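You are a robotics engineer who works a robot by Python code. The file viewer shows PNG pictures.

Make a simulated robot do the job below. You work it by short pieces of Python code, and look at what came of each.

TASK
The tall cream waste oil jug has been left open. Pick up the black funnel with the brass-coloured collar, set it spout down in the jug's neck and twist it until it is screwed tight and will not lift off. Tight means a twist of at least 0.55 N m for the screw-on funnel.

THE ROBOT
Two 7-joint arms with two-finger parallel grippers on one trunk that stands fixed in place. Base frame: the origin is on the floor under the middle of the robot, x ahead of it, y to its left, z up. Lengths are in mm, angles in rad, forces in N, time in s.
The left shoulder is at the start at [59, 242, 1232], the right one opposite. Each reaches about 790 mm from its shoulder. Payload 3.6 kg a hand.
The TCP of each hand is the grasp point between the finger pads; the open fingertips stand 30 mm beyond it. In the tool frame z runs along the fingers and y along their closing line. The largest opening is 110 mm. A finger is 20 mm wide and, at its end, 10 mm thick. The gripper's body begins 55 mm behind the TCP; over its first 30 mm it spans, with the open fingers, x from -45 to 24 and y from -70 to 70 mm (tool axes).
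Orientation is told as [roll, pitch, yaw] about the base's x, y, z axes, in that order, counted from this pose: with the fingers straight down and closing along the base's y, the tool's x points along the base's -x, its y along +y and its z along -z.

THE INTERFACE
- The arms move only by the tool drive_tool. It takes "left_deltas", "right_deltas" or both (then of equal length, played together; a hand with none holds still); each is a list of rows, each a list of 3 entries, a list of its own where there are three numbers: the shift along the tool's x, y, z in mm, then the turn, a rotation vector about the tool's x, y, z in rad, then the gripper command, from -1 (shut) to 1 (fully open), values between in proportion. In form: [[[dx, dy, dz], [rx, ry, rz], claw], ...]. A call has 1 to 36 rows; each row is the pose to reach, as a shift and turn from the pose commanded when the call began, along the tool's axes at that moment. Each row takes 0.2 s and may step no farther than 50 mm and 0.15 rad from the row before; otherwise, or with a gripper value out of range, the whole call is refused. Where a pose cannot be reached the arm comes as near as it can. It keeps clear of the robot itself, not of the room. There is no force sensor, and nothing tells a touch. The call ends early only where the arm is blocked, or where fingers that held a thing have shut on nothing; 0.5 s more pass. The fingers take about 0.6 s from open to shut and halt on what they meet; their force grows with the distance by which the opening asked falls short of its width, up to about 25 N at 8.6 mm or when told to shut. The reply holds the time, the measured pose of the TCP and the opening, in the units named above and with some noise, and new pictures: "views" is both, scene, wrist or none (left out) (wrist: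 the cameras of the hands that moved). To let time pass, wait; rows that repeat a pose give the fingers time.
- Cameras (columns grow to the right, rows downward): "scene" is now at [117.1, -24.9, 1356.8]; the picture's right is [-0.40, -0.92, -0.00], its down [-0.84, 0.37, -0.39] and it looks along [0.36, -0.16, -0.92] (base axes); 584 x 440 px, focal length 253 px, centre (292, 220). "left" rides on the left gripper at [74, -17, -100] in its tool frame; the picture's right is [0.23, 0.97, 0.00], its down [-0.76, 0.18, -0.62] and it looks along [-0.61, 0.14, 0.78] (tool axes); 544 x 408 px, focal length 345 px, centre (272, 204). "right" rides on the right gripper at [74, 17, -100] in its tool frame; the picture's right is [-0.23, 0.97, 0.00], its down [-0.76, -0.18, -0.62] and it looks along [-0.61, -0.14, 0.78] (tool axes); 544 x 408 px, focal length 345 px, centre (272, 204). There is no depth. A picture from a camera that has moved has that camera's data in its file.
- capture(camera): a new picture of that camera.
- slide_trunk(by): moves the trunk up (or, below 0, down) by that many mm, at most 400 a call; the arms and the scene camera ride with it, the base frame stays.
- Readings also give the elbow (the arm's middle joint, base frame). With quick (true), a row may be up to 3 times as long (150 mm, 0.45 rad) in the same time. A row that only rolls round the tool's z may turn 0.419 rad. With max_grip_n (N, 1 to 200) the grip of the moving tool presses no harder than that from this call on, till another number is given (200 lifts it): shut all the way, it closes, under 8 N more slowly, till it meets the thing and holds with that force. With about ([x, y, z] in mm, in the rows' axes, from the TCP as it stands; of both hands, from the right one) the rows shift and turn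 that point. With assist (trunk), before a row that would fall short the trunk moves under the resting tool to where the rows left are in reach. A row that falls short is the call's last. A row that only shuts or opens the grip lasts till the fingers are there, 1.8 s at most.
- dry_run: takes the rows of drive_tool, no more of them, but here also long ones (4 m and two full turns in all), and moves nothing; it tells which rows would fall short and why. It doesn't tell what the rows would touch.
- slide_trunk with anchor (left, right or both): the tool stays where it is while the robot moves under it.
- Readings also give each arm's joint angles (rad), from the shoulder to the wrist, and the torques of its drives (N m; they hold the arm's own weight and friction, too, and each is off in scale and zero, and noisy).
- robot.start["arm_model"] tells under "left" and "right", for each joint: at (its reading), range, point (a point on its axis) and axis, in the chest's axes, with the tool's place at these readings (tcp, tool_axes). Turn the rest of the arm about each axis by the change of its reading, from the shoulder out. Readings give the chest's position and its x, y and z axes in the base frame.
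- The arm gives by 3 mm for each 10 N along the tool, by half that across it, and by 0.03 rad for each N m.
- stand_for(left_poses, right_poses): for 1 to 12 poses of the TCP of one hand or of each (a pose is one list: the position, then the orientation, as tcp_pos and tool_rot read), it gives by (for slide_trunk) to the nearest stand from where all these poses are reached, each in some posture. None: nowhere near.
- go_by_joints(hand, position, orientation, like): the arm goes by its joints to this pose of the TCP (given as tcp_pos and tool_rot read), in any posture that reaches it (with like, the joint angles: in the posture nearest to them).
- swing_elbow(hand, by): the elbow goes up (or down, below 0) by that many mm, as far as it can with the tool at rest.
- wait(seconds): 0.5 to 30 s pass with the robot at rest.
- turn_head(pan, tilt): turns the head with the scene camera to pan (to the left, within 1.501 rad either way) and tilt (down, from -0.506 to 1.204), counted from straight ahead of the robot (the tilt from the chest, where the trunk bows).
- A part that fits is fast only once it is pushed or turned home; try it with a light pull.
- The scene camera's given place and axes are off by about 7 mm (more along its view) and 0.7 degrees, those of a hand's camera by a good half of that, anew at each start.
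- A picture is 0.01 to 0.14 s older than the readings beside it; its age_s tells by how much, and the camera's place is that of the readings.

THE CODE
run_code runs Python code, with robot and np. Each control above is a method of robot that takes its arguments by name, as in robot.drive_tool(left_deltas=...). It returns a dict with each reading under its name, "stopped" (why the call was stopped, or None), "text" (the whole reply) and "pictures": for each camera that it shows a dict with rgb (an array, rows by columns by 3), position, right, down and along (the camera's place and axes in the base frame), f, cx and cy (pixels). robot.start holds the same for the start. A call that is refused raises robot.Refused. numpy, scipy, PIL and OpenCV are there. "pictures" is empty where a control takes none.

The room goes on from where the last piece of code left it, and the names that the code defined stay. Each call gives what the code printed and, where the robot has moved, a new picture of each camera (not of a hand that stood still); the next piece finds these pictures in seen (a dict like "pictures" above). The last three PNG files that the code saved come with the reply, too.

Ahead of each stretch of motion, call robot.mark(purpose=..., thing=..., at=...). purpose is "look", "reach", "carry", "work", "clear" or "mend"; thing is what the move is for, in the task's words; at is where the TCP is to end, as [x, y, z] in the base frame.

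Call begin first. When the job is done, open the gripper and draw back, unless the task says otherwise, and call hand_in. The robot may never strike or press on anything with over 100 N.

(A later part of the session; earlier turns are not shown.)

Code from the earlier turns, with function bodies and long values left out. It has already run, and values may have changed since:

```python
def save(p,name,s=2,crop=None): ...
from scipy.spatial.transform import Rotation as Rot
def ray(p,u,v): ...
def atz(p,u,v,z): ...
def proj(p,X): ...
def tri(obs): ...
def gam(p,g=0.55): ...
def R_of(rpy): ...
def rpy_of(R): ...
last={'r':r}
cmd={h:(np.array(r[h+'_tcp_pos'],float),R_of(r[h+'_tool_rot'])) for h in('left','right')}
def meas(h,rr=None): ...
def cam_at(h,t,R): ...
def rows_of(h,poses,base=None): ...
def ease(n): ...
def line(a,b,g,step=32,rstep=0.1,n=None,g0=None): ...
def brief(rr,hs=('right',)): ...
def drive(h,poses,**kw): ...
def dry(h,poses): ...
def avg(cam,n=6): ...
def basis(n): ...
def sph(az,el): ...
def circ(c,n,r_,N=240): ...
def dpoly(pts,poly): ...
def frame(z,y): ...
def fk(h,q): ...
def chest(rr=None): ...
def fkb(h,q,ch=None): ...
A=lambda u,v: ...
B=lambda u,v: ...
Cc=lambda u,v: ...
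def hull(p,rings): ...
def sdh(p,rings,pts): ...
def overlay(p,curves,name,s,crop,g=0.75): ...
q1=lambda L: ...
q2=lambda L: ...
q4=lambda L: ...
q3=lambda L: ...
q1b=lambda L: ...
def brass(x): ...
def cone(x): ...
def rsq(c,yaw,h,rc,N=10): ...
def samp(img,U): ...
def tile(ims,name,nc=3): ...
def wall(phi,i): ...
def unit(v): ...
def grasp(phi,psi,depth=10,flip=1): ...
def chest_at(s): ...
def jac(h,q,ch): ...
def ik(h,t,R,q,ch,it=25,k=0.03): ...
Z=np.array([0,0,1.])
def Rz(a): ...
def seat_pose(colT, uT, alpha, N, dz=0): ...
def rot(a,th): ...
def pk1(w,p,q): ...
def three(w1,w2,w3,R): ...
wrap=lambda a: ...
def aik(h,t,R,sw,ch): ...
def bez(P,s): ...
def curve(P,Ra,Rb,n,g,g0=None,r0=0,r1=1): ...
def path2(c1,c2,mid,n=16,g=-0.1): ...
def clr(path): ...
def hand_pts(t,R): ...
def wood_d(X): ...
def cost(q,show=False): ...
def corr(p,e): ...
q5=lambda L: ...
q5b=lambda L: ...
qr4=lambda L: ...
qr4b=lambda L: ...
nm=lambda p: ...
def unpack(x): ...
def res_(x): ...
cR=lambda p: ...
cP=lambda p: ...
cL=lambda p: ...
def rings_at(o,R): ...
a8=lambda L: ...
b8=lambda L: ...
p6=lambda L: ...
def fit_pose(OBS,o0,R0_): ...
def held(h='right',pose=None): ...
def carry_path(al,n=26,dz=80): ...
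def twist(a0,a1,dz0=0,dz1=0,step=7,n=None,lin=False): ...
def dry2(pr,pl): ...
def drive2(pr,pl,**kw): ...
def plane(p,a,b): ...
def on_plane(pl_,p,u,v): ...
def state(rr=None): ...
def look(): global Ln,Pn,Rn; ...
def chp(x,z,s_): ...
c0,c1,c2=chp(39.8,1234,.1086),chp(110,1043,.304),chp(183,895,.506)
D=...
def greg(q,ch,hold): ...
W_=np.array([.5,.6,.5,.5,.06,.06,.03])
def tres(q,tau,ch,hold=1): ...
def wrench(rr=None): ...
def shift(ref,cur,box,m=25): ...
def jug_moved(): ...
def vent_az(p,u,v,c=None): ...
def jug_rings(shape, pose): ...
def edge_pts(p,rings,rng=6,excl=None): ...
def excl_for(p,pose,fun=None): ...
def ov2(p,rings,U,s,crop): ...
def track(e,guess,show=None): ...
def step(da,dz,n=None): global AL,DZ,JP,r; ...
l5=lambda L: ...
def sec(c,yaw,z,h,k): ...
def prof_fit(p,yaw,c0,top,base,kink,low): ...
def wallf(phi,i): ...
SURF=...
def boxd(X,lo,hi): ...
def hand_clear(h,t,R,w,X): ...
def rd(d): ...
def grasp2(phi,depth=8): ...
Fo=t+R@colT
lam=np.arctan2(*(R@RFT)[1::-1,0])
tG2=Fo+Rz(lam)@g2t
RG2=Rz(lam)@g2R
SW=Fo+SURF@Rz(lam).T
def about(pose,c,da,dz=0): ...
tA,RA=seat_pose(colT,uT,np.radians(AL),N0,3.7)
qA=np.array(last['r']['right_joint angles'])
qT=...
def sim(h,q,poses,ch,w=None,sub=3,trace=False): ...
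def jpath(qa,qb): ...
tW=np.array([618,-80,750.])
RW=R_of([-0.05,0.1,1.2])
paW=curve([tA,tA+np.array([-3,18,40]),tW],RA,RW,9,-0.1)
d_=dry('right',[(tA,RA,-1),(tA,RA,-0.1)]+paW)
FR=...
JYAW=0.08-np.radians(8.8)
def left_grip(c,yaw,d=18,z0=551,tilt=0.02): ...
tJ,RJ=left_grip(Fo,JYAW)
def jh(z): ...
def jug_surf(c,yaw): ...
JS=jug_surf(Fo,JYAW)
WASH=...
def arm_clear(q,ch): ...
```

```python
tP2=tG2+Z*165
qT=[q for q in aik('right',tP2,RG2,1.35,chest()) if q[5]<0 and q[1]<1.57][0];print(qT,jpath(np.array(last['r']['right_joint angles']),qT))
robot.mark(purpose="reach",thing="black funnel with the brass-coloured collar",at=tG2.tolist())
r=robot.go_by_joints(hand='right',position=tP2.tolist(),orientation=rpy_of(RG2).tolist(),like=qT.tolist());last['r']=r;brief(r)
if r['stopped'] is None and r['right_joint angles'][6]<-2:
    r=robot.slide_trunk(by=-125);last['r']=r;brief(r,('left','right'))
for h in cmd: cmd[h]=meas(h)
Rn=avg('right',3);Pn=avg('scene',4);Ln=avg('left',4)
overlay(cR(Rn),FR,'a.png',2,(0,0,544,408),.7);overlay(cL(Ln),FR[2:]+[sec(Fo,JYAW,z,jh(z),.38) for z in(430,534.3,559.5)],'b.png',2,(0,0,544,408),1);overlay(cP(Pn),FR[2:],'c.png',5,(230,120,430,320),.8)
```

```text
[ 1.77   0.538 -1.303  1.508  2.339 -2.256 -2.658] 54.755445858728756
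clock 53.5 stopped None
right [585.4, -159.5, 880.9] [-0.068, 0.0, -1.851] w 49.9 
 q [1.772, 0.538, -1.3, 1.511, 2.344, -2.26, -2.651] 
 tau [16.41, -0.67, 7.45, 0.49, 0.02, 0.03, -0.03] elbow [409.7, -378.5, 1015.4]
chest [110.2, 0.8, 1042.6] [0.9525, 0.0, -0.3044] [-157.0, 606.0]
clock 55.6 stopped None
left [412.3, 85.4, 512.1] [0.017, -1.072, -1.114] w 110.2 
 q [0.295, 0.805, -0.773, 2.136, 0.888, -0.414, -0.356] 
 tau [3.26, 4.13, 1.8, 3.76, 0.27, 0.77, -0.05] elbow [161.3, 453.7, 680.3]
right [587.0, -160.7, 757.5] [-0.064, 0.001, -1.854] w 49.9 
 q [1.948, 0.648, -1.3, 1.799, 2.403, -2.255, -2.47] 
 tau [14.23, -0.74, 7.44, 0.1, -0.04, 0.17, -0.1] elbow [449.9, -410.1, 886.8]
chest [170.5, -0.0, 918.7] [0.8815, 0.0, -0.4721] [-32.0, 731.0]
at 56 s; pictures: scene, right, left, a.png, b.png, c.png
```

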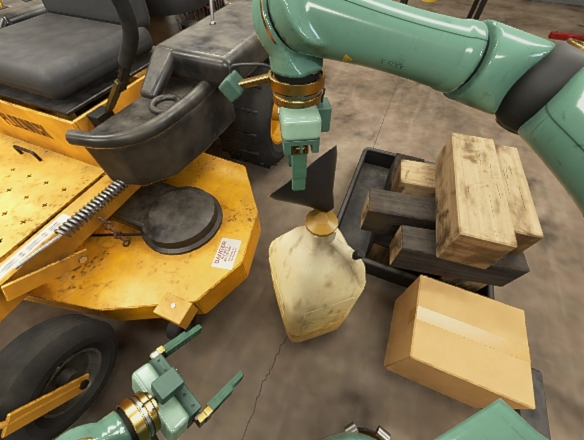

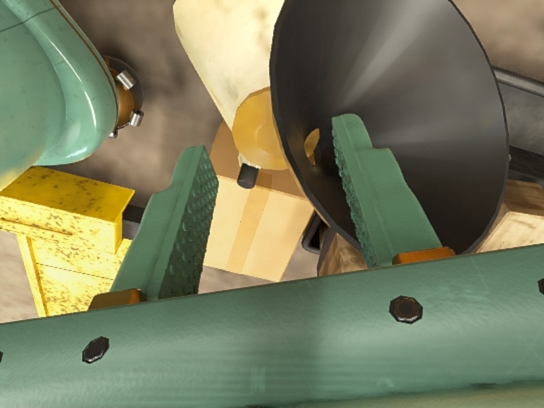

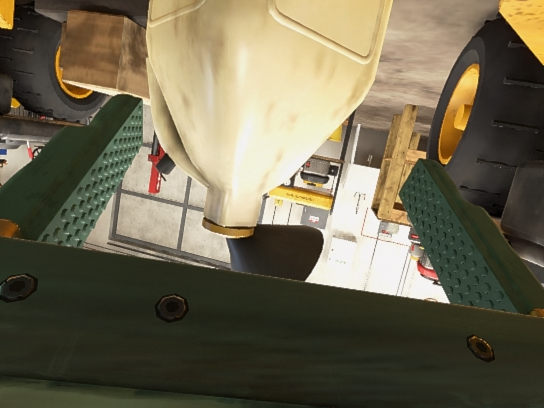

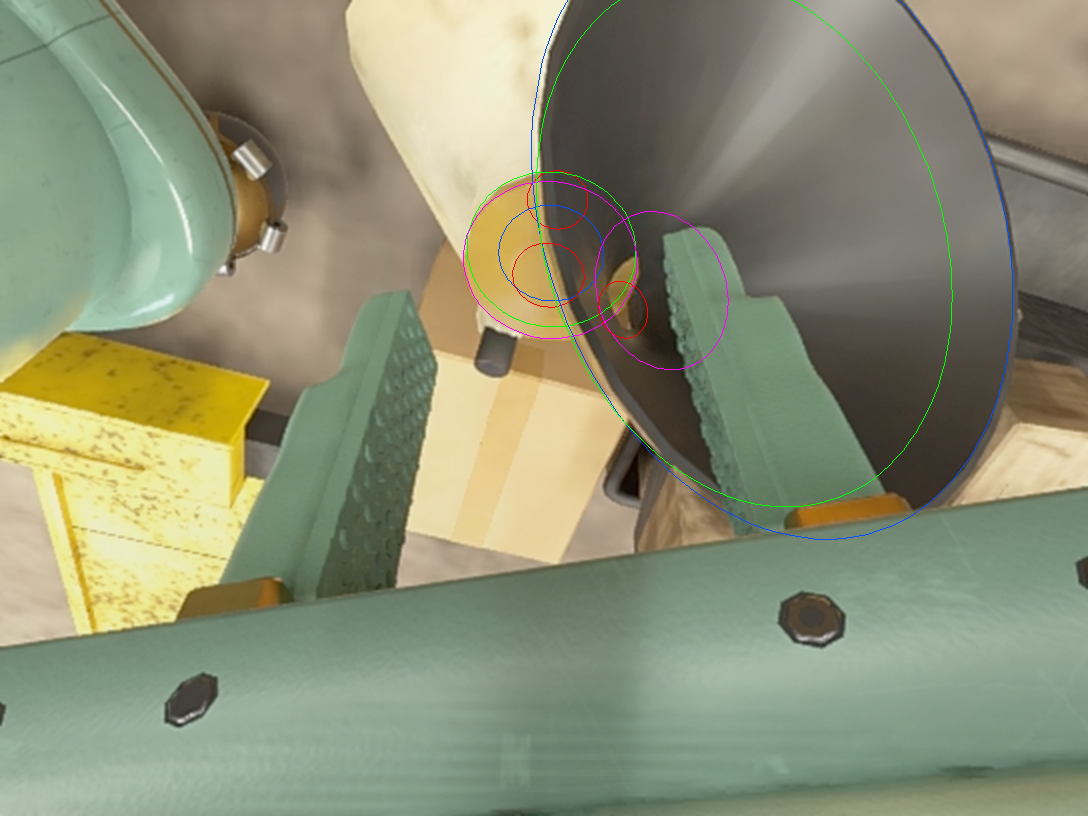

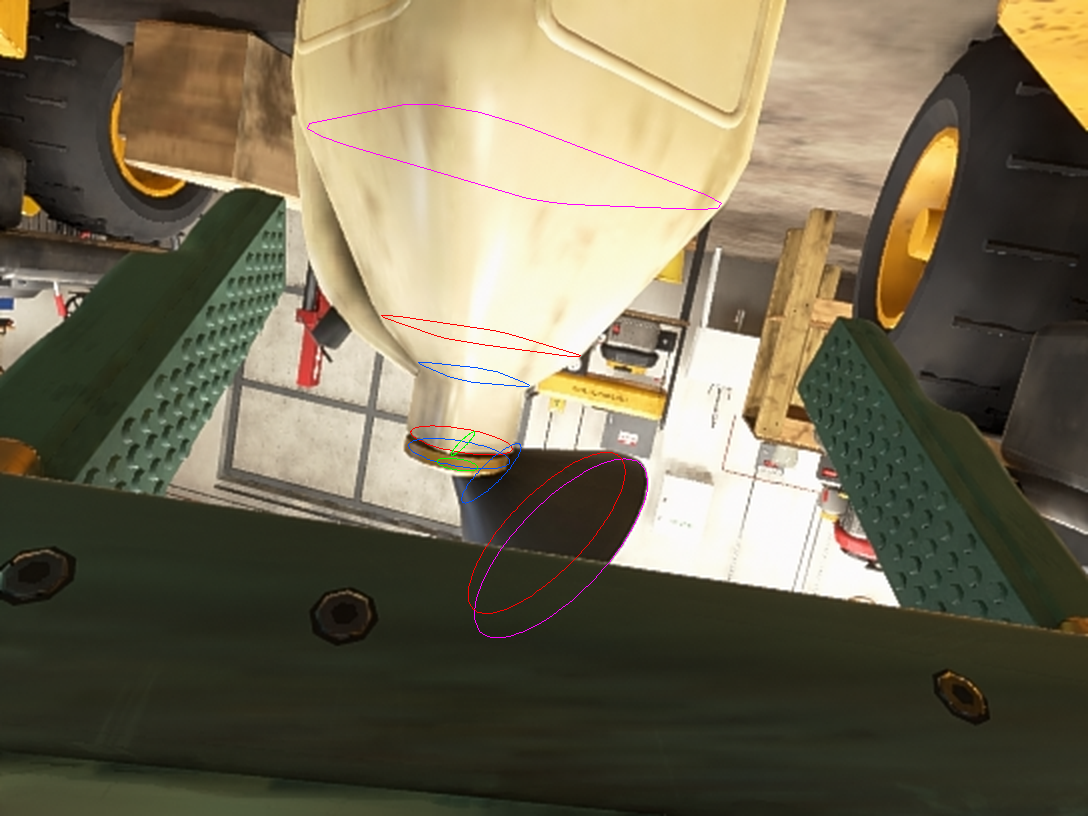

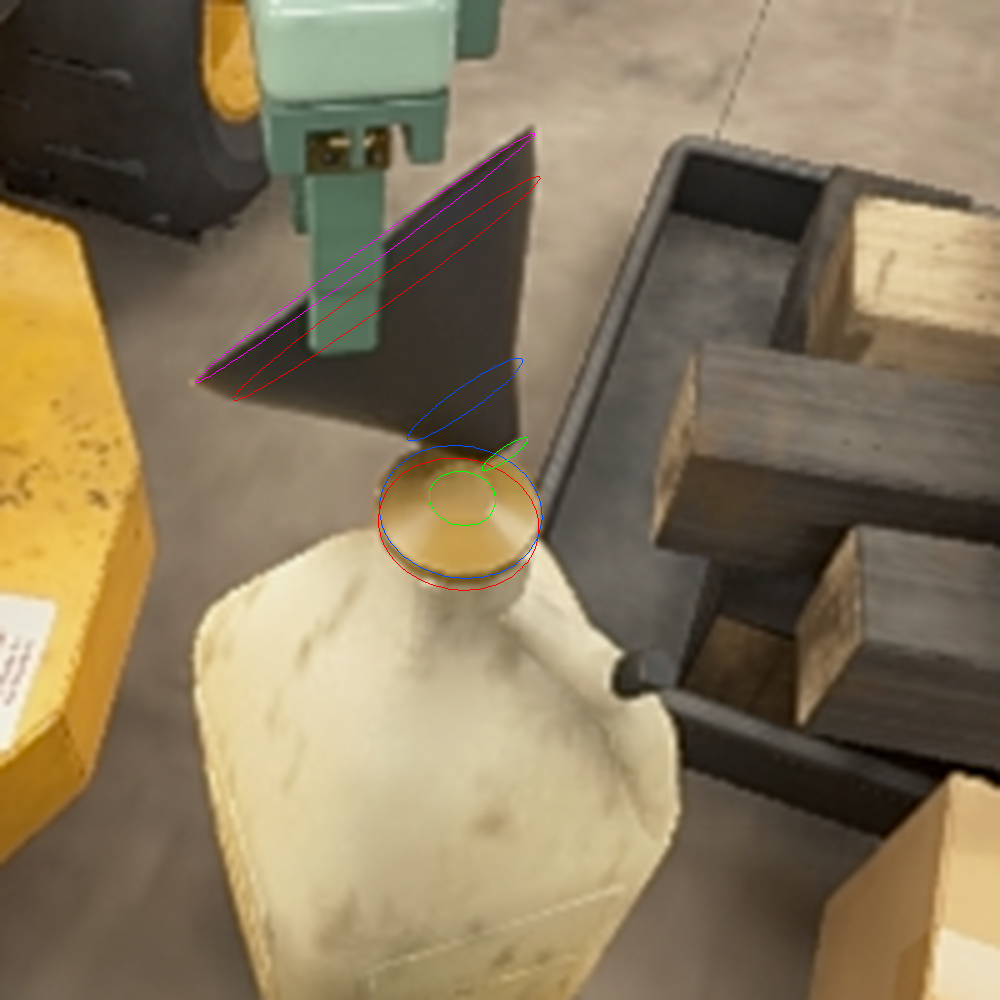

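```python
q=np.array(last['r']['left_joint angles']);tl,Rl=cmd['left'];ch=chest();print(arm_clear(q,ch))
tJp=tJ-RJ[:,2]*60+Z*4
for P,r0 in(([tl,tJp-RJ[:,2]*60,tJp],0),([tl,tl+[10,-90,30],tJp-RJ[:,2]*55+[-10,0,0],tJp],0.15)):
    pa=curve(P,Rl,RJ,12,1,None,r0,0.95);print()
    for (t,R,g),qq in zip(pa,sim('left',q,pa,ch,trace=True)): print(t.round(),qq.round(2),*arm_clear(qq,ch),round(min(hand_clear('left',t,R,110,JS).values())),round(min(hand_clear('left',t,R,110,SW).values())))
```

```text
(np.float64(106.0), array([163., 453., 679.]))

[427.  70. 516.] [ 0.39  0.78 -0.84  2.1   0.95 -0.41 -0.38] 93.0 [184. 446. 672.] 169 260
[446.  51. 521.] [ 0.52  0.75 -0.92  2.04  1.06 -0.4  -0.44] 76.0 [213. 438. 666.] 149 235
[466.  29. 527.] [ 0.67  0.71 -1.03  1.96  1.21 -0.36 -0.54] 62.0 [248. 427. 664.] 129 207
[488.   4. 532.] [ 0.84  0.67 -1.16  1.86  1.47 -0.3  -0.76] 69.0 [289. 414. 668.] 107 177
[508. -20. 538.] [ 0.89  0.58 -1.15  1.75  1.83 -0.37 -1.07] 99.0 [307. 390. 660.] 86 147
[525. -44. 543.] [ 0.89  0.46 -1.06  1.62  2.03 -0.53 -1.23] 123.0 [314. 357. 647.] 67 119
[539. -65. 547.] [ 0.9   0.35 -1.    1.48  2.17 -0.68 -1.34] 144.0 [323. 326. 639.] 50 95
[549. -84. 550.] [ 0.92  0.25 -0.95  1.34  2.28 -0.82 -1.42] 166.0 [332. 297. 637.] 37 77
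[556. -99. 552.] [ 0.95  0.17 -0.92  1.21  2.37 -0.94 -1.49] 189.0 [342. 272. 638.] 27 65
[ 559. -112.  553.] [ 0.98  0.1  -0.9   1.09  2.45 -1.05 -1.53] 210.0 [350. 251. 641.] 20 57
[ 560. -121.  554.] [ 1.    0.05 -0.88  0.99  2.5  -1.15 -1.57] 225.0 [356. 234. 646.] 16 52
[ 560. -127.  554.] [ 1.01  0.03 -0.88  0.98  2.5  -1.14 -1.58] 227.0 [358. 229. 646.] 13 50

[415.  72. 516.] [ 0.29  0.75 -0.76  2.15  0.86 -0.48 -0.32] 115.0 [160. 440. 668.] 175 267
[420.  55. 522.] [ 0.3   0.68 -0.75  2.15  0.83 -0.56 -0.28] 124.0 [161. 423. 655.] 163 249
[431.  34. 528.] [ 0.38  0.64 -0.8   2.11  0.88 -0.57 -0.3 ] 117.0 [179. 412. 647.] 148 224
[446.  12. 534.] [ 0.52  0.63 -0.9   2.04  1.02 -0.5  -0.4 ] 96.0 [214. 407. 645.] 131 194
[466. -11. 539.] [ 0.71  0.61 -1.05  1.93  1.24 -0.4  -0.57] 85.0 [260. 401. 649.] 111 163
[488. -34. 544.] [ 0.88  0.57 -1.18  1.8   1.69 -0.32 -0.97] 100.0 [304. 388. 658.] 90 134
[510. -56. 547.] [ 0.87  0.45 -1.07  1.64  2.01 -0.52 -1.24] 126.0 [309. 354. 643.] 69 109
[529. -75. 550.] [ 0.88  0.33 -0.99  1.48  2.19 -0.71 -1.37] 149.0 [319. 319. 635.] 50 90
[544. -93. 552.] [ 0.92  0.22 -0.94  1.31  2.33 -0.88 -1.46] 175.0 [332. 287. 635.] 34 72
[ 553. -107.  553.] [ 0.96  0.13 -0.91  1.15  2.43 -1.02 -1.52] 201.0 [345. 259. 639.] 22 60
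[ 558. -118.  554.] [ 0.99  0.06 -0.88  1.01  2.5  -1.14 -1.57] 224.0 [355. 237. 644.] 16 53
[ 560. -127.  554.] [ 1.01  0.03 -0.88  0.98  2.5  -1.14 -1.58] 227.0 [358. 229. 647.] 13 50
at 56 s; pictures: none, as the robot has not moved
```

```python
pl=curve([tl,tl+[0,-165,35],tJp-RJ[:,2]*45+[-30,0,0],tJp],Rl,RJ,13,1,None,0.22,0.97)
cl=[(arm_clear(qq,ch)[0],round(min(hand_clear('left',t,R,110,JS).values()))) for (t,R,g),qq in zip(pl,sim('left',q,pl,ch,trace=True))];print(np.array(cl).T)
print(max(np.linalg.norm(Rot.from_matrix(a[1].T@b[1]).as_rotvec()) for a,b in zip(pl[:-1],pl[1:])))
tG2=tG2+RG2[:,1]*0.7
pr=line(cmd['right'],(tG2,RG2),-0.1,n=7)
d_=robot.dry_run(right_deltas=rows_of('right',pr+[pr[-1]]*6),left_deltas=rows_of('left',pl));print(d_['text'])
if 'every row' in d_['text'] and np.min(cl,0)[0]>=105 and np.min(cl,0)[1]>=11:
    robot.mark(purpose="reach",thing="tall cream waste oil jug",at=tJ.tolist())
    r=drive2(pr,pl)
    Rn=avg('right',3);Pn=avg('scene',4);Ln=avg('left',4)
    JR=[sec(Fo,JYAW,z,jh(z),.38) for z in(430,534.3,559.5)]
    overlay(cR(Rn),FR,'a.png',2,(0,0,544,408),.7);overlay(cL(Ln),FR[2:4]+JR,'b.png',2.4,(0,0,544,408),1);overlay(cP(Pn),FR[2:4]+JR,'c.png',6,(170,150,380,340),.8)
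```

```text
[[122. 139. 155. 157. 145. 136. 129. 139. 160. 181. 202. 222. 227.]
 [171. 154. 136. 115.  91.  72.  56.  43.  32.  22.  16.  14.  13.]]
0.09869332032460126
every row is in reach
clock 58.9 stopped None
left [562.5, -126.5, 551.6] [-3.097, -1.546, 1.45] w 110.2 
 q [0.995, 0.009, -0.836, 0.955, 2.468, -1.178, -1.56] 
 tau [10.33, -3.97, 1.25, 3.5, 0.85, 0.1, 0.01] elbow [353.6, 223.4, 645.7]
right [586.6, -161.1, 715.4] [-0.066, -0.001, -1.854] w 49.9 
 q [1.826, 0.648, -1.278, 1.806, 2.269, -2.208, -2.519] 
 tau [14.35, 0.26, 7.67, 0.91, 0.03, 0.11, -0.07] elbow [449.1, -410.2, 855.1]
chest [171.0, -0.1, 918.7] [0.8814, 0.0001, -0.4724] [-32.0, 731.0]
at 59 s; pictures: scene, right, left, a.png, b.png, c.png
```

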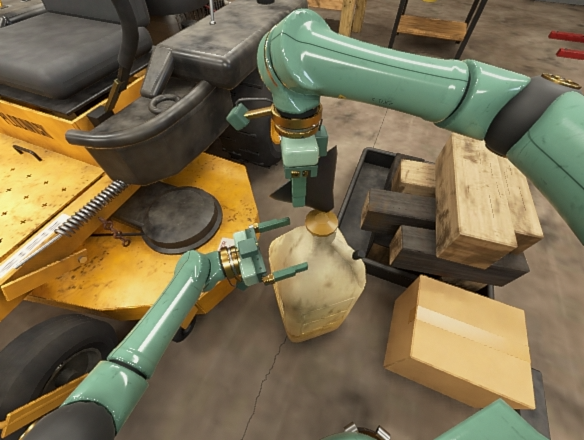

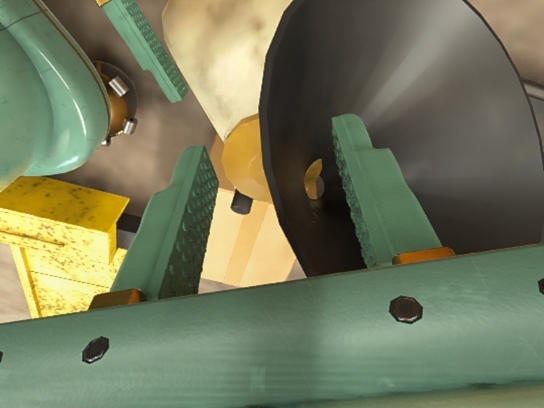

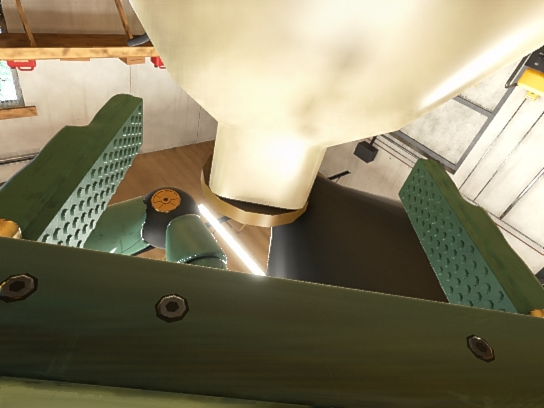

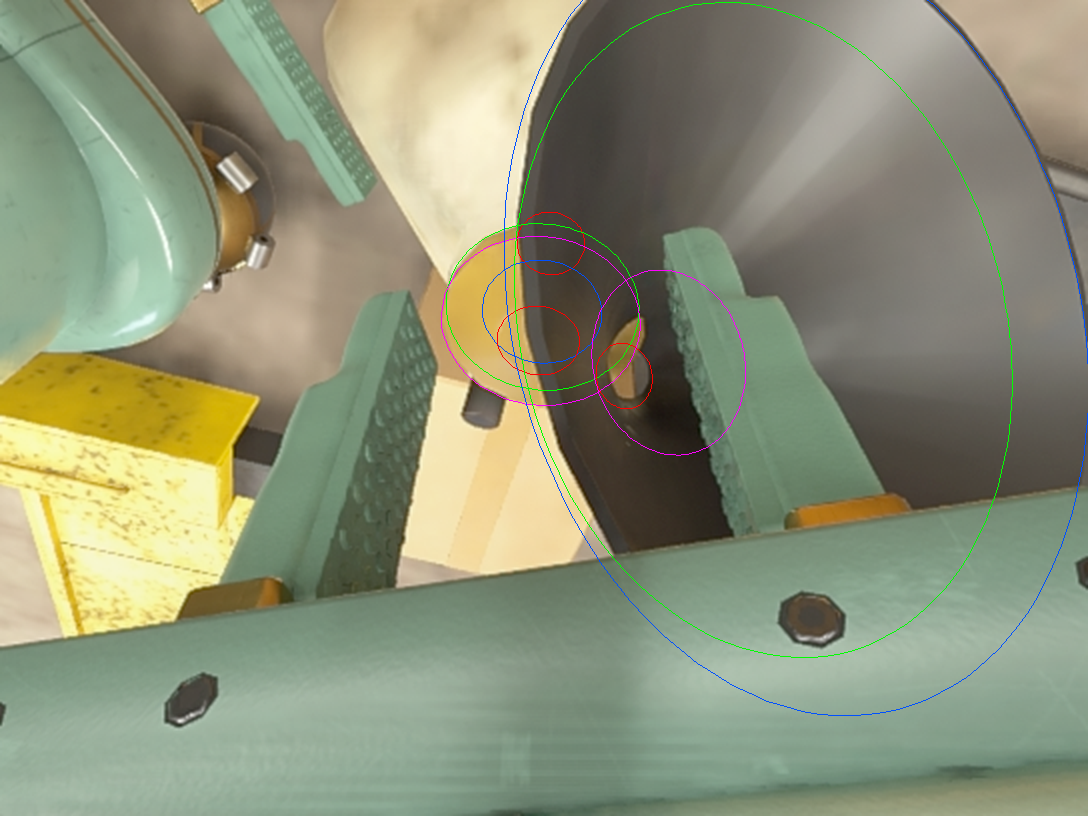

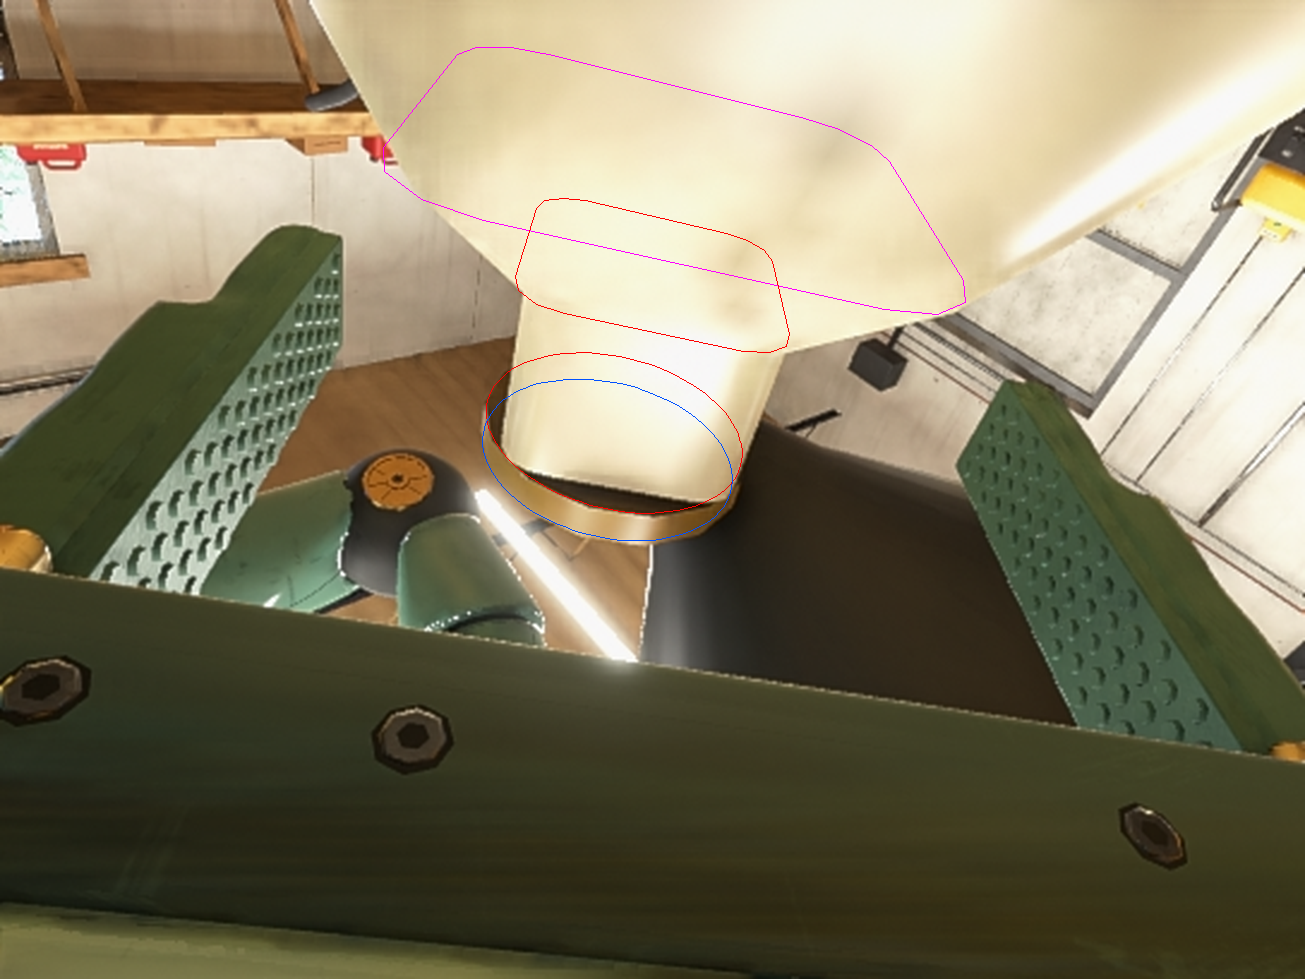

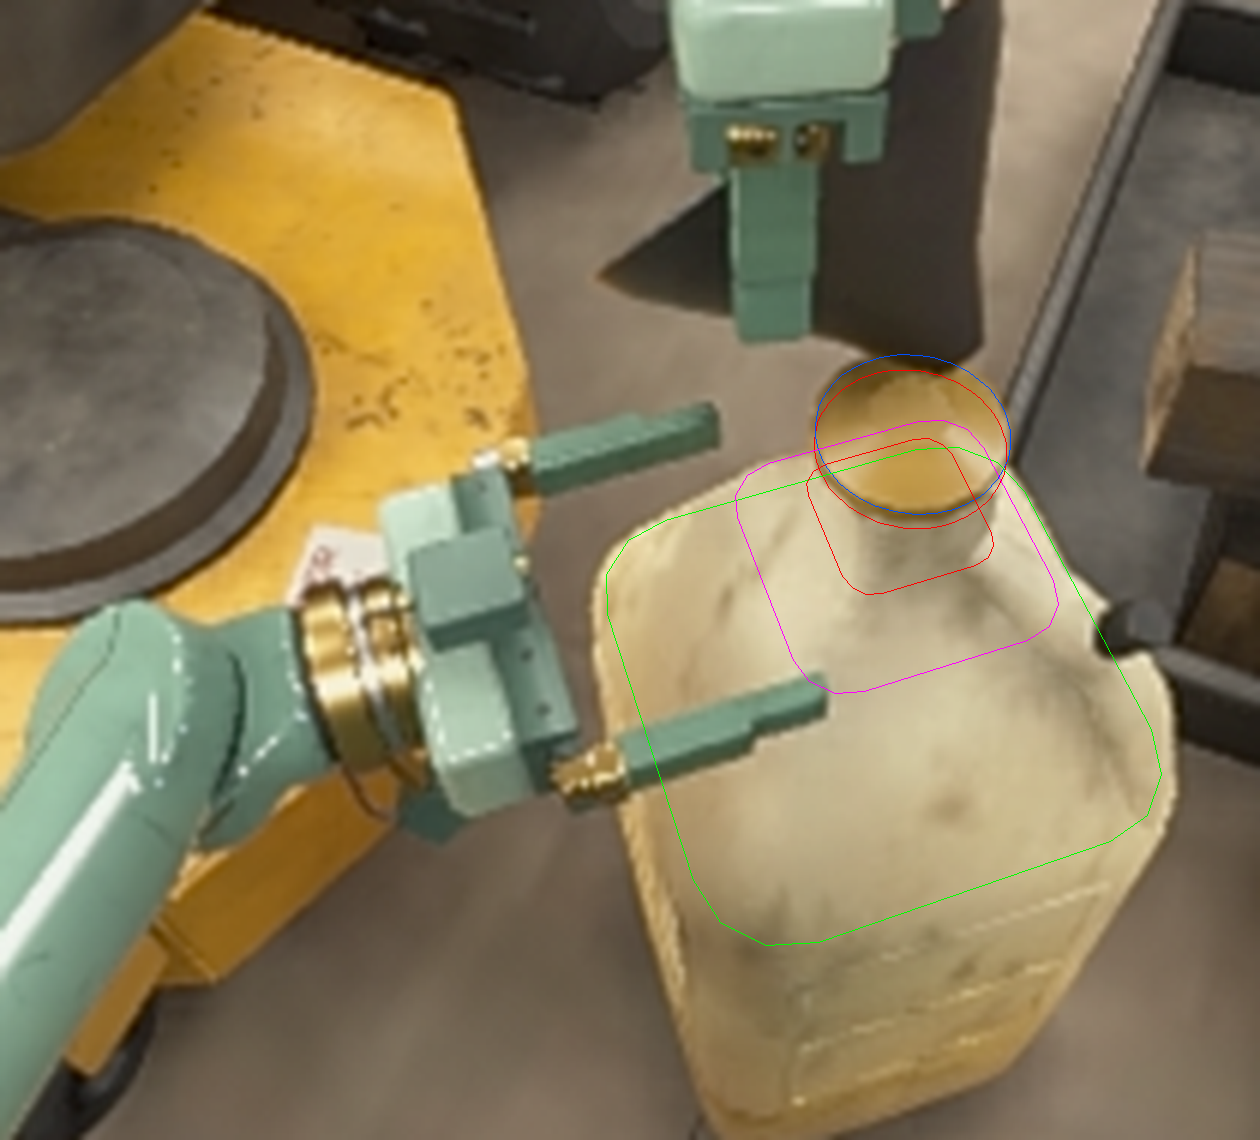

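```python
cmd['left']=meas('left')
tJ,RJ=left_grip(Fo,JYAW,d=18,z0=551.5)
r=drive('left',line(cmd['left'],(tJ,RJ),1,n=5))
tauL0=np.array(r['left_joint torques']);rL0=r
La=avg('left',3);Pa=avg('scene',3)
print(shift(Pn,Pa,(305,205,340,240),10),shift(Pn,Pa,(400,130,520,260),10))
if r['stopped'] is None and np.linalg.norm(meas('left')[0]-tJ)<4:
    r=drive('left',[(tJ,RJ,-1)])
Rn=avg('right',3);Pn=avg('scene',4);Ln=avg('left',4)
overlay(cR(Rn),FR,'a.png',2,(0,0,544,408),.7);overlay(cL(Ln),FR[2:4]+JR[1:],'b.png',2,(0,0,544,408),1);overlay(cP(Pn),FR[2:6]+JR,'c.png',6,(200,140,380,350),.8)
```

```text
clock 60.5 stopped None
left [554.4, -188.3, 550.3] [3.093, -1.556, 1.545] w 110.2 
 q [1.026, -0.159, -0.829, 0.785, 2.407, -1.136, -1.628] 
 tau [10.11, -6.06, 0.59, 3.45, 0.75, 0.0, -0.03] elbow [360.2, 170.6, 659.8]
chest [171.0, -0.1, 918.8] [0.8814, 0.0001, -0.4724] [-32.0, 731.0]
(array([0., 0.]), 0.99) (array([0., 0.]), 1.0)
clock 61.5 stopped None
left [554.7, -187.4, 554.3] [3.012, -1.54, 1.631] w 80.7 
 q [1.021, -0.157, -0.822, 0.799, 2.41, -1.133, -1.63] 
 tau [6.11, -3.9, -1.46, 0.72, -1.31, -0.25, 0.1] elbow [358.7, 169.2, 654.7]
chest [170.5, 0.3, 918.9] [0.8817, 0.0, -0.4718] [-32.0, 731.0]
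at 62 s; pictures: scene, left, a.png, b.png, c.png
```

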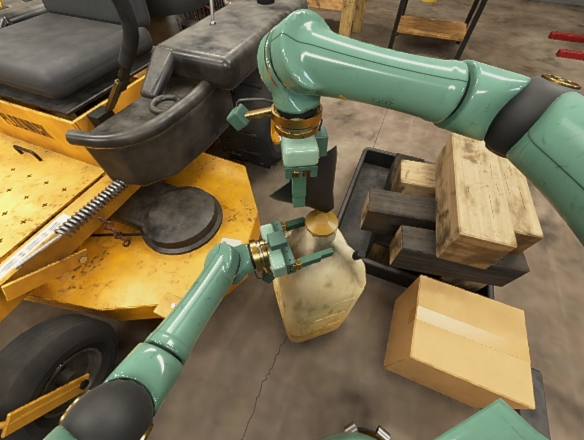

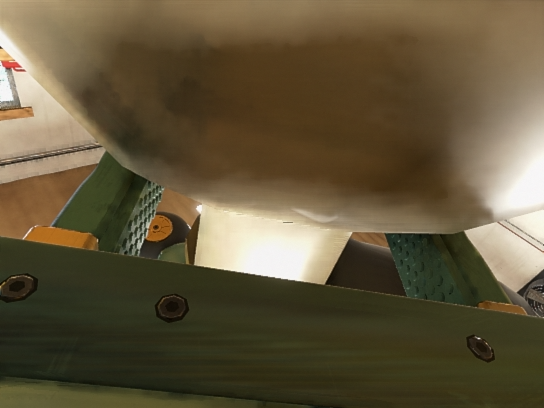

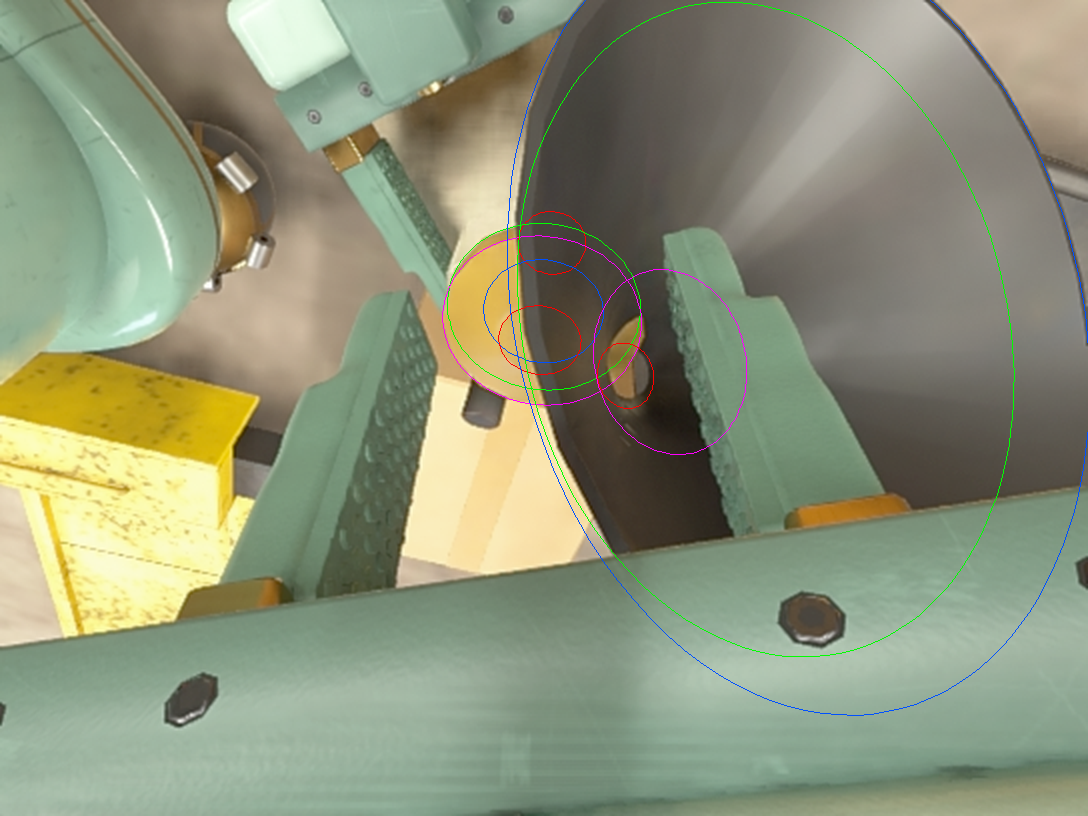

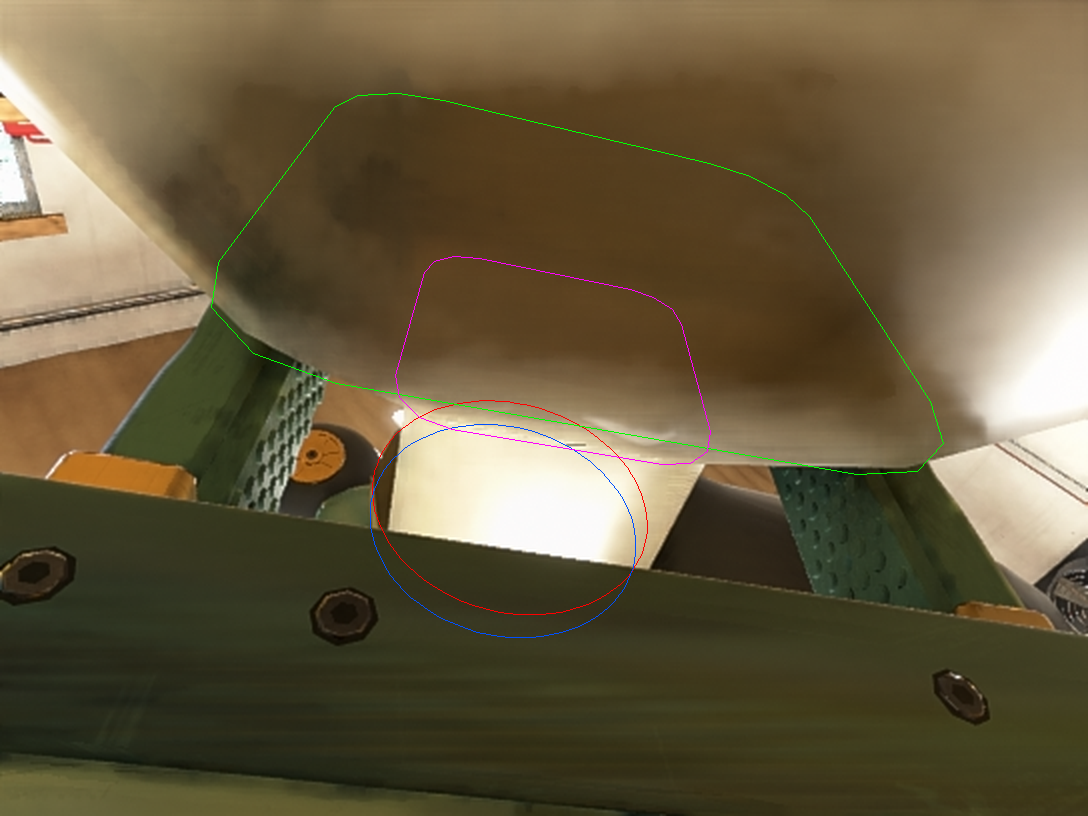

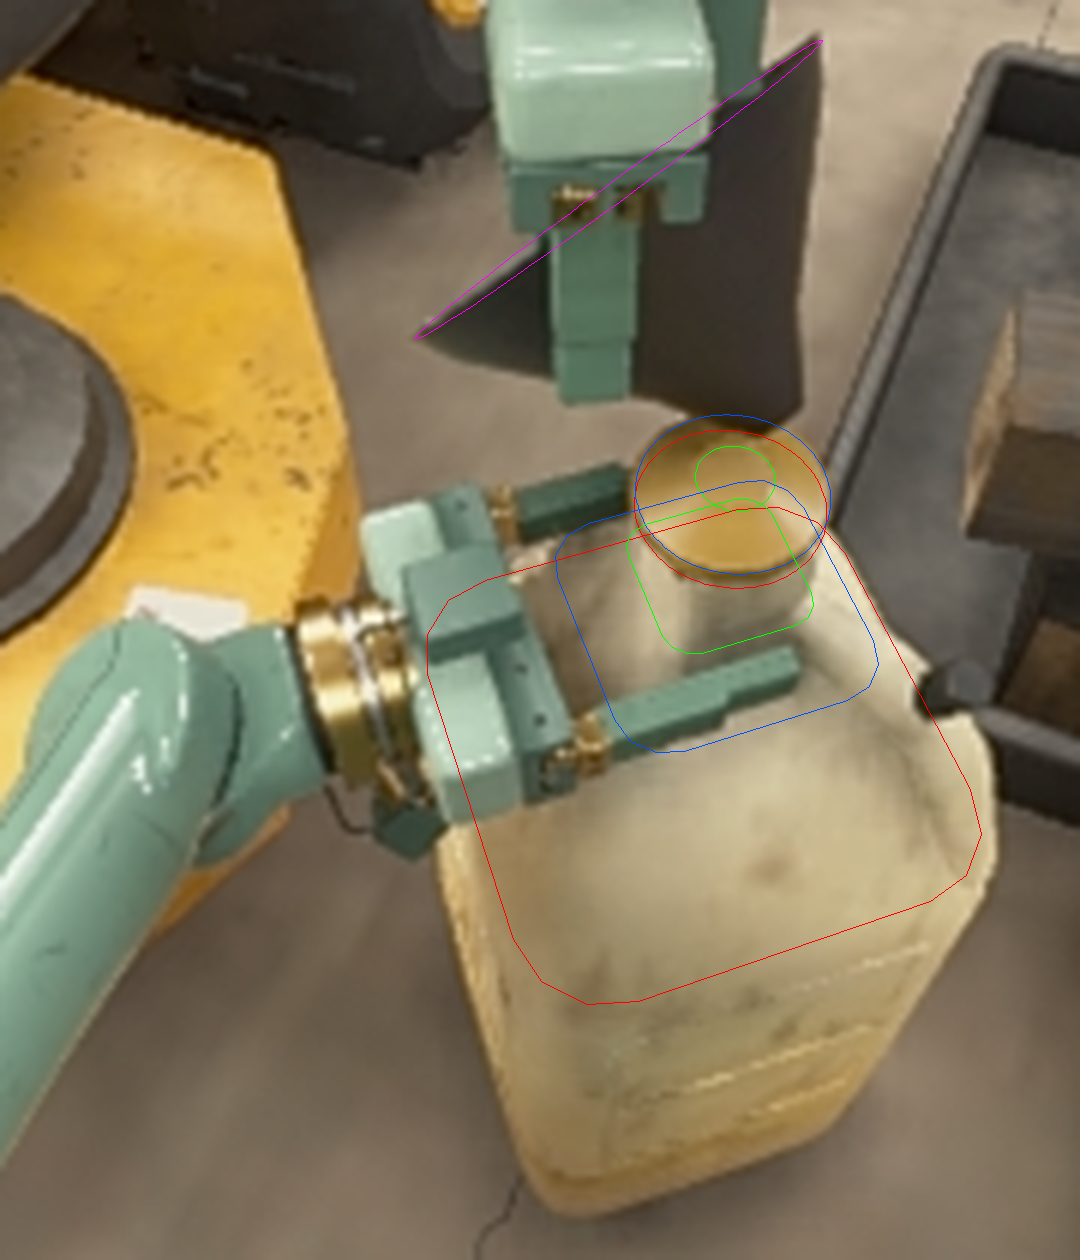

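```python
D+=[(c1,[1.066,-0.417,-0.012,1.194,0.641,-2.621,0.005],[14.45,-5.27,-1.78,5.7,-0.21,-0.01,-0.03],0,1),(c1,[1.772,0.538,-1.3,1.511,2.344,-2.26,-2.651],[16.41,-0.67,7.45,0.49,0.02,0.03,-0.03],0,1),
    (chest(),[1.948,0.648,-1.3,1.799,2.403,-2.255,-2.47],[14.23,-0.74,7.44,0.1,-0.04,0.17,-0.1],0,1)]+[(chest(x),x['right_joint angles'],x['right_joint torques'],0,0) for x in(rL0,last['r'])]
A_=[np.c_[greg(q,ch,hold),np.eye(7)]/W_[:,None] for ch,q,tau,hold,mv in D];b_=[np.array(d[2])/W_ for d in D]
A_=np.vstack(A_+[np.c_[np.zeros((7,7)),np.diag(1/np.array([.5,.5,.5,.5,.1,.1,.1]))]]);GP=np.linalg.lstsq(A_,np.r_[np.concatenate(b_),np.zeros(7)],rcond=None)[0];print(GP)
for ch,q,tau,hold,mv in D[-5:]: print(tres(q,tau,ch,hold).round(2))
N0=np.array([Fo[0],Fo[1],600.3])
def wr2(h,d,rr,sdM):
    t,R,p,a=fkb(h,rr[h+'_joint angles'],chest(rr));J=np.c_[np.cross(a,t-p)/1000,a]
    A2=np.r_[J/W_[:,None],np.diag(1/np.array([15,15,15,sdM,sdM,1.5]))];C=np.linalg.inv(A2.T@A2);w=C@A2.T@np.r_[d/W_,np.zeros(6)]
    rr_=(meas(h,rr)[0]-N0)/1000;g=np.array([-rr_[1],rr_[0],0,0,0,1])
    print('  ',h,'res',d.round(2),'F',w[:3].round(1),'M',w[3:].round(2),'twist(cw+) %.2f +- %.2f'%(-g@w,np.sqrt(g@C@g)));return -g@w,w
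def loads(rr=None):
    rr=rr or last['r']
    a=wr2('right',tres(rr['right_joint angles'],rr['right_joint torques'],chest(rr),0),rr,.4);b=wr2('left',np.array(rr['left_joint torques'])-tauL0,rr,.6);return a,b
TH=0;LOG2=[]
def pose2(th): return about((tG2,RG2),N0,-np.radians(th),-th/360*3.8-min(1,th/10)*1.0)
def report():
    global Rn,Pn,Ln
    rr=last['r'];t,R=meas('right');e=Rot.from_matrix(R@cmd['right'][1].T).as_rotvec();tl_,Rl_=meas('left')
    print('TH',TH,'w',rr['right_width'],rr['left_width'],'err',(t-cmd['right'][0]).round(1),e.round(3),'left',(tl_-tJ).round(1),Rot.from_matrix(Rl_@RJ.T).as_rotvec().round(3),'q7',rr['right_joint angles'][6])
    a,b=loads();Rn=avg('right',2);Pn=avg('scene',3);Ln=avg('left',2)
    v=shift(Pa,Pn,(350,247,368,264),14);bg=shift(Pa,Pn,(20,150,140,260),5);print('   vent',v,bg)
    LOG2.append(dict({k:x for k,x in rr.items() if k not in('pictures','text')},R=Rn,P=Pn,L=Ln,TH=TH,tw=a[0]));return a[0]
def qdrive(h,pa):
    rr=robot.drive_tool(**{h+'_deltas':rows_of(h,pa)});last['r']=rr
    if rr['stopped'] is None: cmd[h]=pa[-1][:2]
    else: print(rr['text']);cmd[h]=meas(h)
    return rr['stopped'] is None
def step2(th,n=None):
    global TH
    n=n or max(2,int(np.ceil(abs(th-TH)/5.5)));ok=qdrive('right',[(*pose2(TH+(th-TH)*s_),-1) for s_ in ease(n)]);TH=th;return ok,report()
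d_=dry('right',[(*pose2(a),-1) for a in range(8,289,8)])
robot.mark(purpose="work",thing="black funnel with the brass-coloured collar",at=pose2(222)[0].tolist())
qdrive('right',[(tG2,RG2,-1)]);report();w0=last['r']['right_width']
save(gam(Rn,.7),'a.png',2)
```

```text
[ 2.273  2.211  0.096  0.003  0.002 -0.008  0.105 -0.41  -0.532  0.267 -0.13  -0.074  0.032 -0.052]
[-0.46  0.13 -0.06  0.23 -0.06  0.06  0.03]
[ 0.45 -0.28 -0.06 -0.14 -0.   -0.04  0.02]
[-0.08 -0.44 -0.11 -0.15 -0.06  0.1  -0.05]
[ 0.03  0.49  0.23  0.06  0.01  0.04 -0.01]
[ 0.6   0.44  0.12  0.02  0.04 -0.   -0.01]
right hand would fall short: row 23, 24, 25, 26, 27, 28, 29, 30, 31, 32, 33, 34, 35, 36 (row 23: joint 6, 7 at its end (1 is at the shoulder); short by 1.0 mm and 2.112 rad; another posture of the arm reaches the last pose; with assist the robot looks for a place from which the rows are in reach)
TH 0 w 9.1 80.3 err [ 0.8 -2.5 -1.2] [-0.001  0.001  0.006] left [-3.5 -2.1  5.3] [-0.01  -0.003  0.   ] q7 -2.527
   right res [-0.63 -0.26  0.13  0.75  0.6   0.4   0.22] F [-3.8  0.4  0.7] M [ 0.03 -0.05 -0.23] twist(cw+) 0.06 +- 0.07
   left res [-2.91  3.34 -1.23 -3.88 -2.03  0.44  0.11] F [  4.1  -3.9 -11.3] M [ 0.63  0.04 -0.54] twist(cw+) 0.60 +- 0.57
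   vent (array([0.75, 1.  ]), 0.98) (array([0., 0.]), 1.0)
at 62 s; pictures: scene, right, a.png
```

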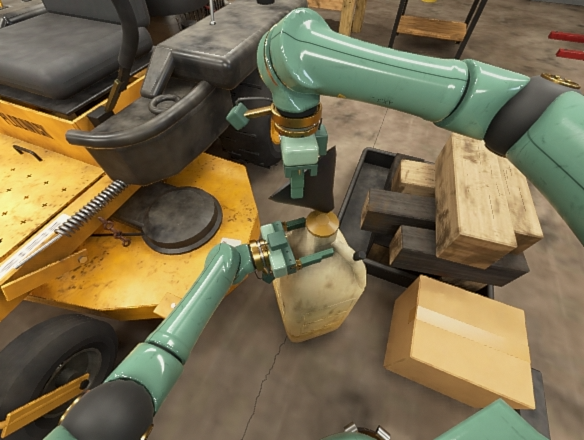

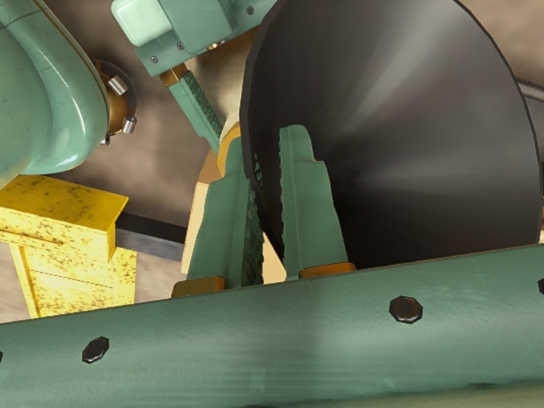

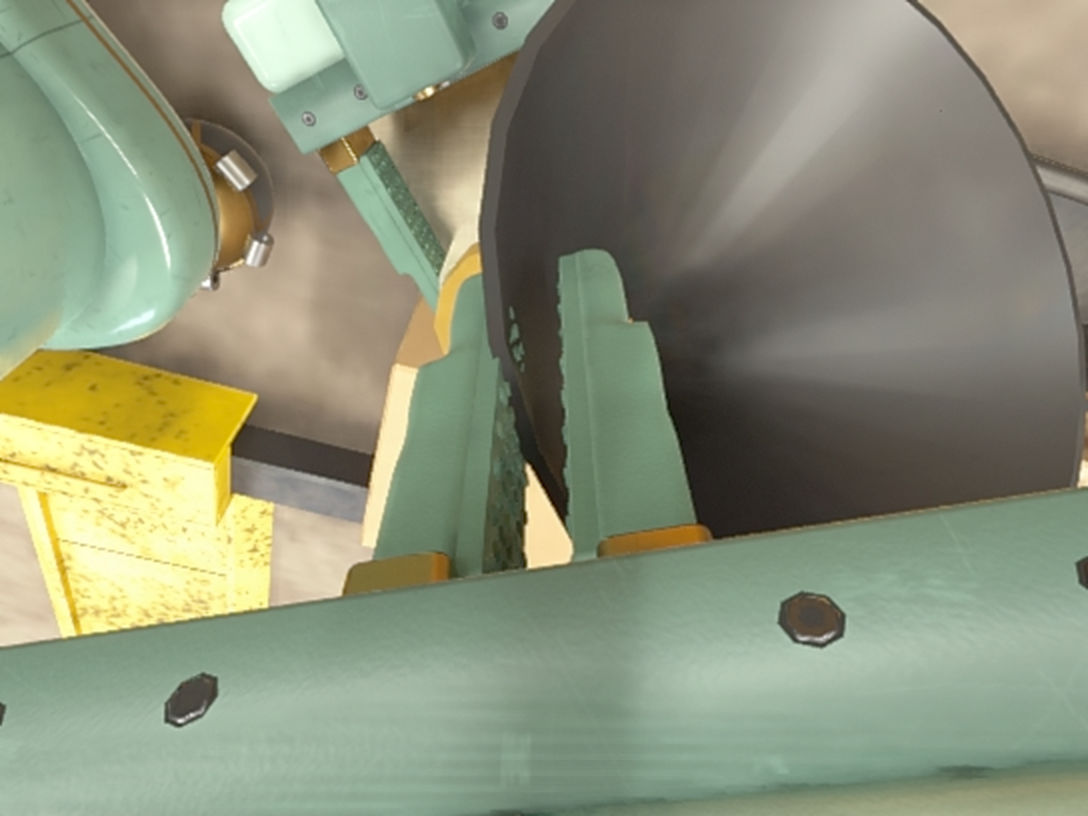

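```python
tG2=tG2+RG2[:,1]*3.8
N0=N0+[0,-0.8,0]
for th in(20,42,64,86):
    ok,tw=step2(th)
    if not ok or tw>0.42 or last['r']['right_width']>w0+1.5: break
save(gam(Rn,.7),'a.png',2);save(gam(Pn,.8),'b.png',5,(200,120,420,350))
```

```text
TH 20 w 8.9 80.3 err [-1.   0.2  0.3] [-0.003  0.001  0.009] left [-0.8 -0.7  4.2] [-0.008  0.     0.   ] q7 -2.302
   right res [-0.84 -0.17 -0.78  0.21 -0.03  0.49  0.23] F [ 0.2  1.8 -3. ] M [ 0.15 -0.19 -0.25] twist(cw+) 0.17 +- 0.07
   left res [-4.26  2.26 -2.09 -2.79 -2.14 -0.59  0.08] F [-2.  -1.6 -8.6] M [ 0.82  0.   -0.5 ] twist(cw+) 0.47 +- 0.58
   vent (array([0.  , 0.25]), 0.99) (array([0.25, 0.  ]), 1.0)
TH 42 w 8.9 80.2 err [-0.1  1.   1.8] [-0.002  0.001  0.005] left [-1.1 -0.7  4.3] [-0.009 -0.     0.001] q7 -2.018
   right res [-1.17 -0.43 -1.25  0.57  0.24  0.57  0.26] F [-1.2  2.2 -3.3] M [ 0.1  -0.19 -0.28] twist(cw+) 0.14 +- 0.08
   left res [-4.01  2.3  -2.01 -2.89 -2.02 -0.3   0.07] F [-1.2 -2.3 -8.9] M [ 0.74  0.01 -0.32] twist(cw+) 0.29 +- 0.58
   vent (array([0.  , 0.25]), 0.99) (array([0.25, 0.  ]), 1.0)
TH 64 w 8.8 80.2 err [-0.4 -0.4 -1.7] [-0.002  0.001  0.005] left [-0.4 -0.6  3.7] [-0.008 -0.001  0.004] q7 -1.705
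   right res [-1.1  -0.53 -1.52  0.72  0.52  0.48  0.22] F [-2.5  2.  -2.7] M [ 0.04 -0.08 -0.23] twist(cw+) 0.16 +- 0.09
   left res [-3.8   2.4  -1.67 -2.57 -1.91 -0.02  0.08] F [-1.4 -2.1 -8. ] M [0.89 0.01 0.03] twist(cw+) -0.05 +- 0.58
   vent (array([0.25, 0.5 ]), 0.99) (array([0.25, 0.  ]), 1.0)
TH 86 w 8.8 80.2 err [-0.7  0.5 -0.5] [-0.001  0.002  0.005] left [ 0.1 -0.6  3.7] [-0.01  -0.     0.002] q7 -1.368
   right res [-0.81 -0.67 -0.93  0.72  0.28  0.68  0.25] F [-0.7  2.9 -2.9] M [ 0.1  -0.22 -0.27] twist(cw+) 0.16 +- 0.10
   left res [-4.26  2.22 -1.6  -2.78 -1.94 -0.29  0.05] F [-2.1 -1.6 -8.4] M [ 0.72 -0.01 -0.12] twist(cw+) 0.08 +- 0.58
   vent (array([0.  , 0.25]), 0.98) (array([0.25, 0.  ]), 1.0)
at 67 s; pictures: scene, right, left, a.png, b.png
```

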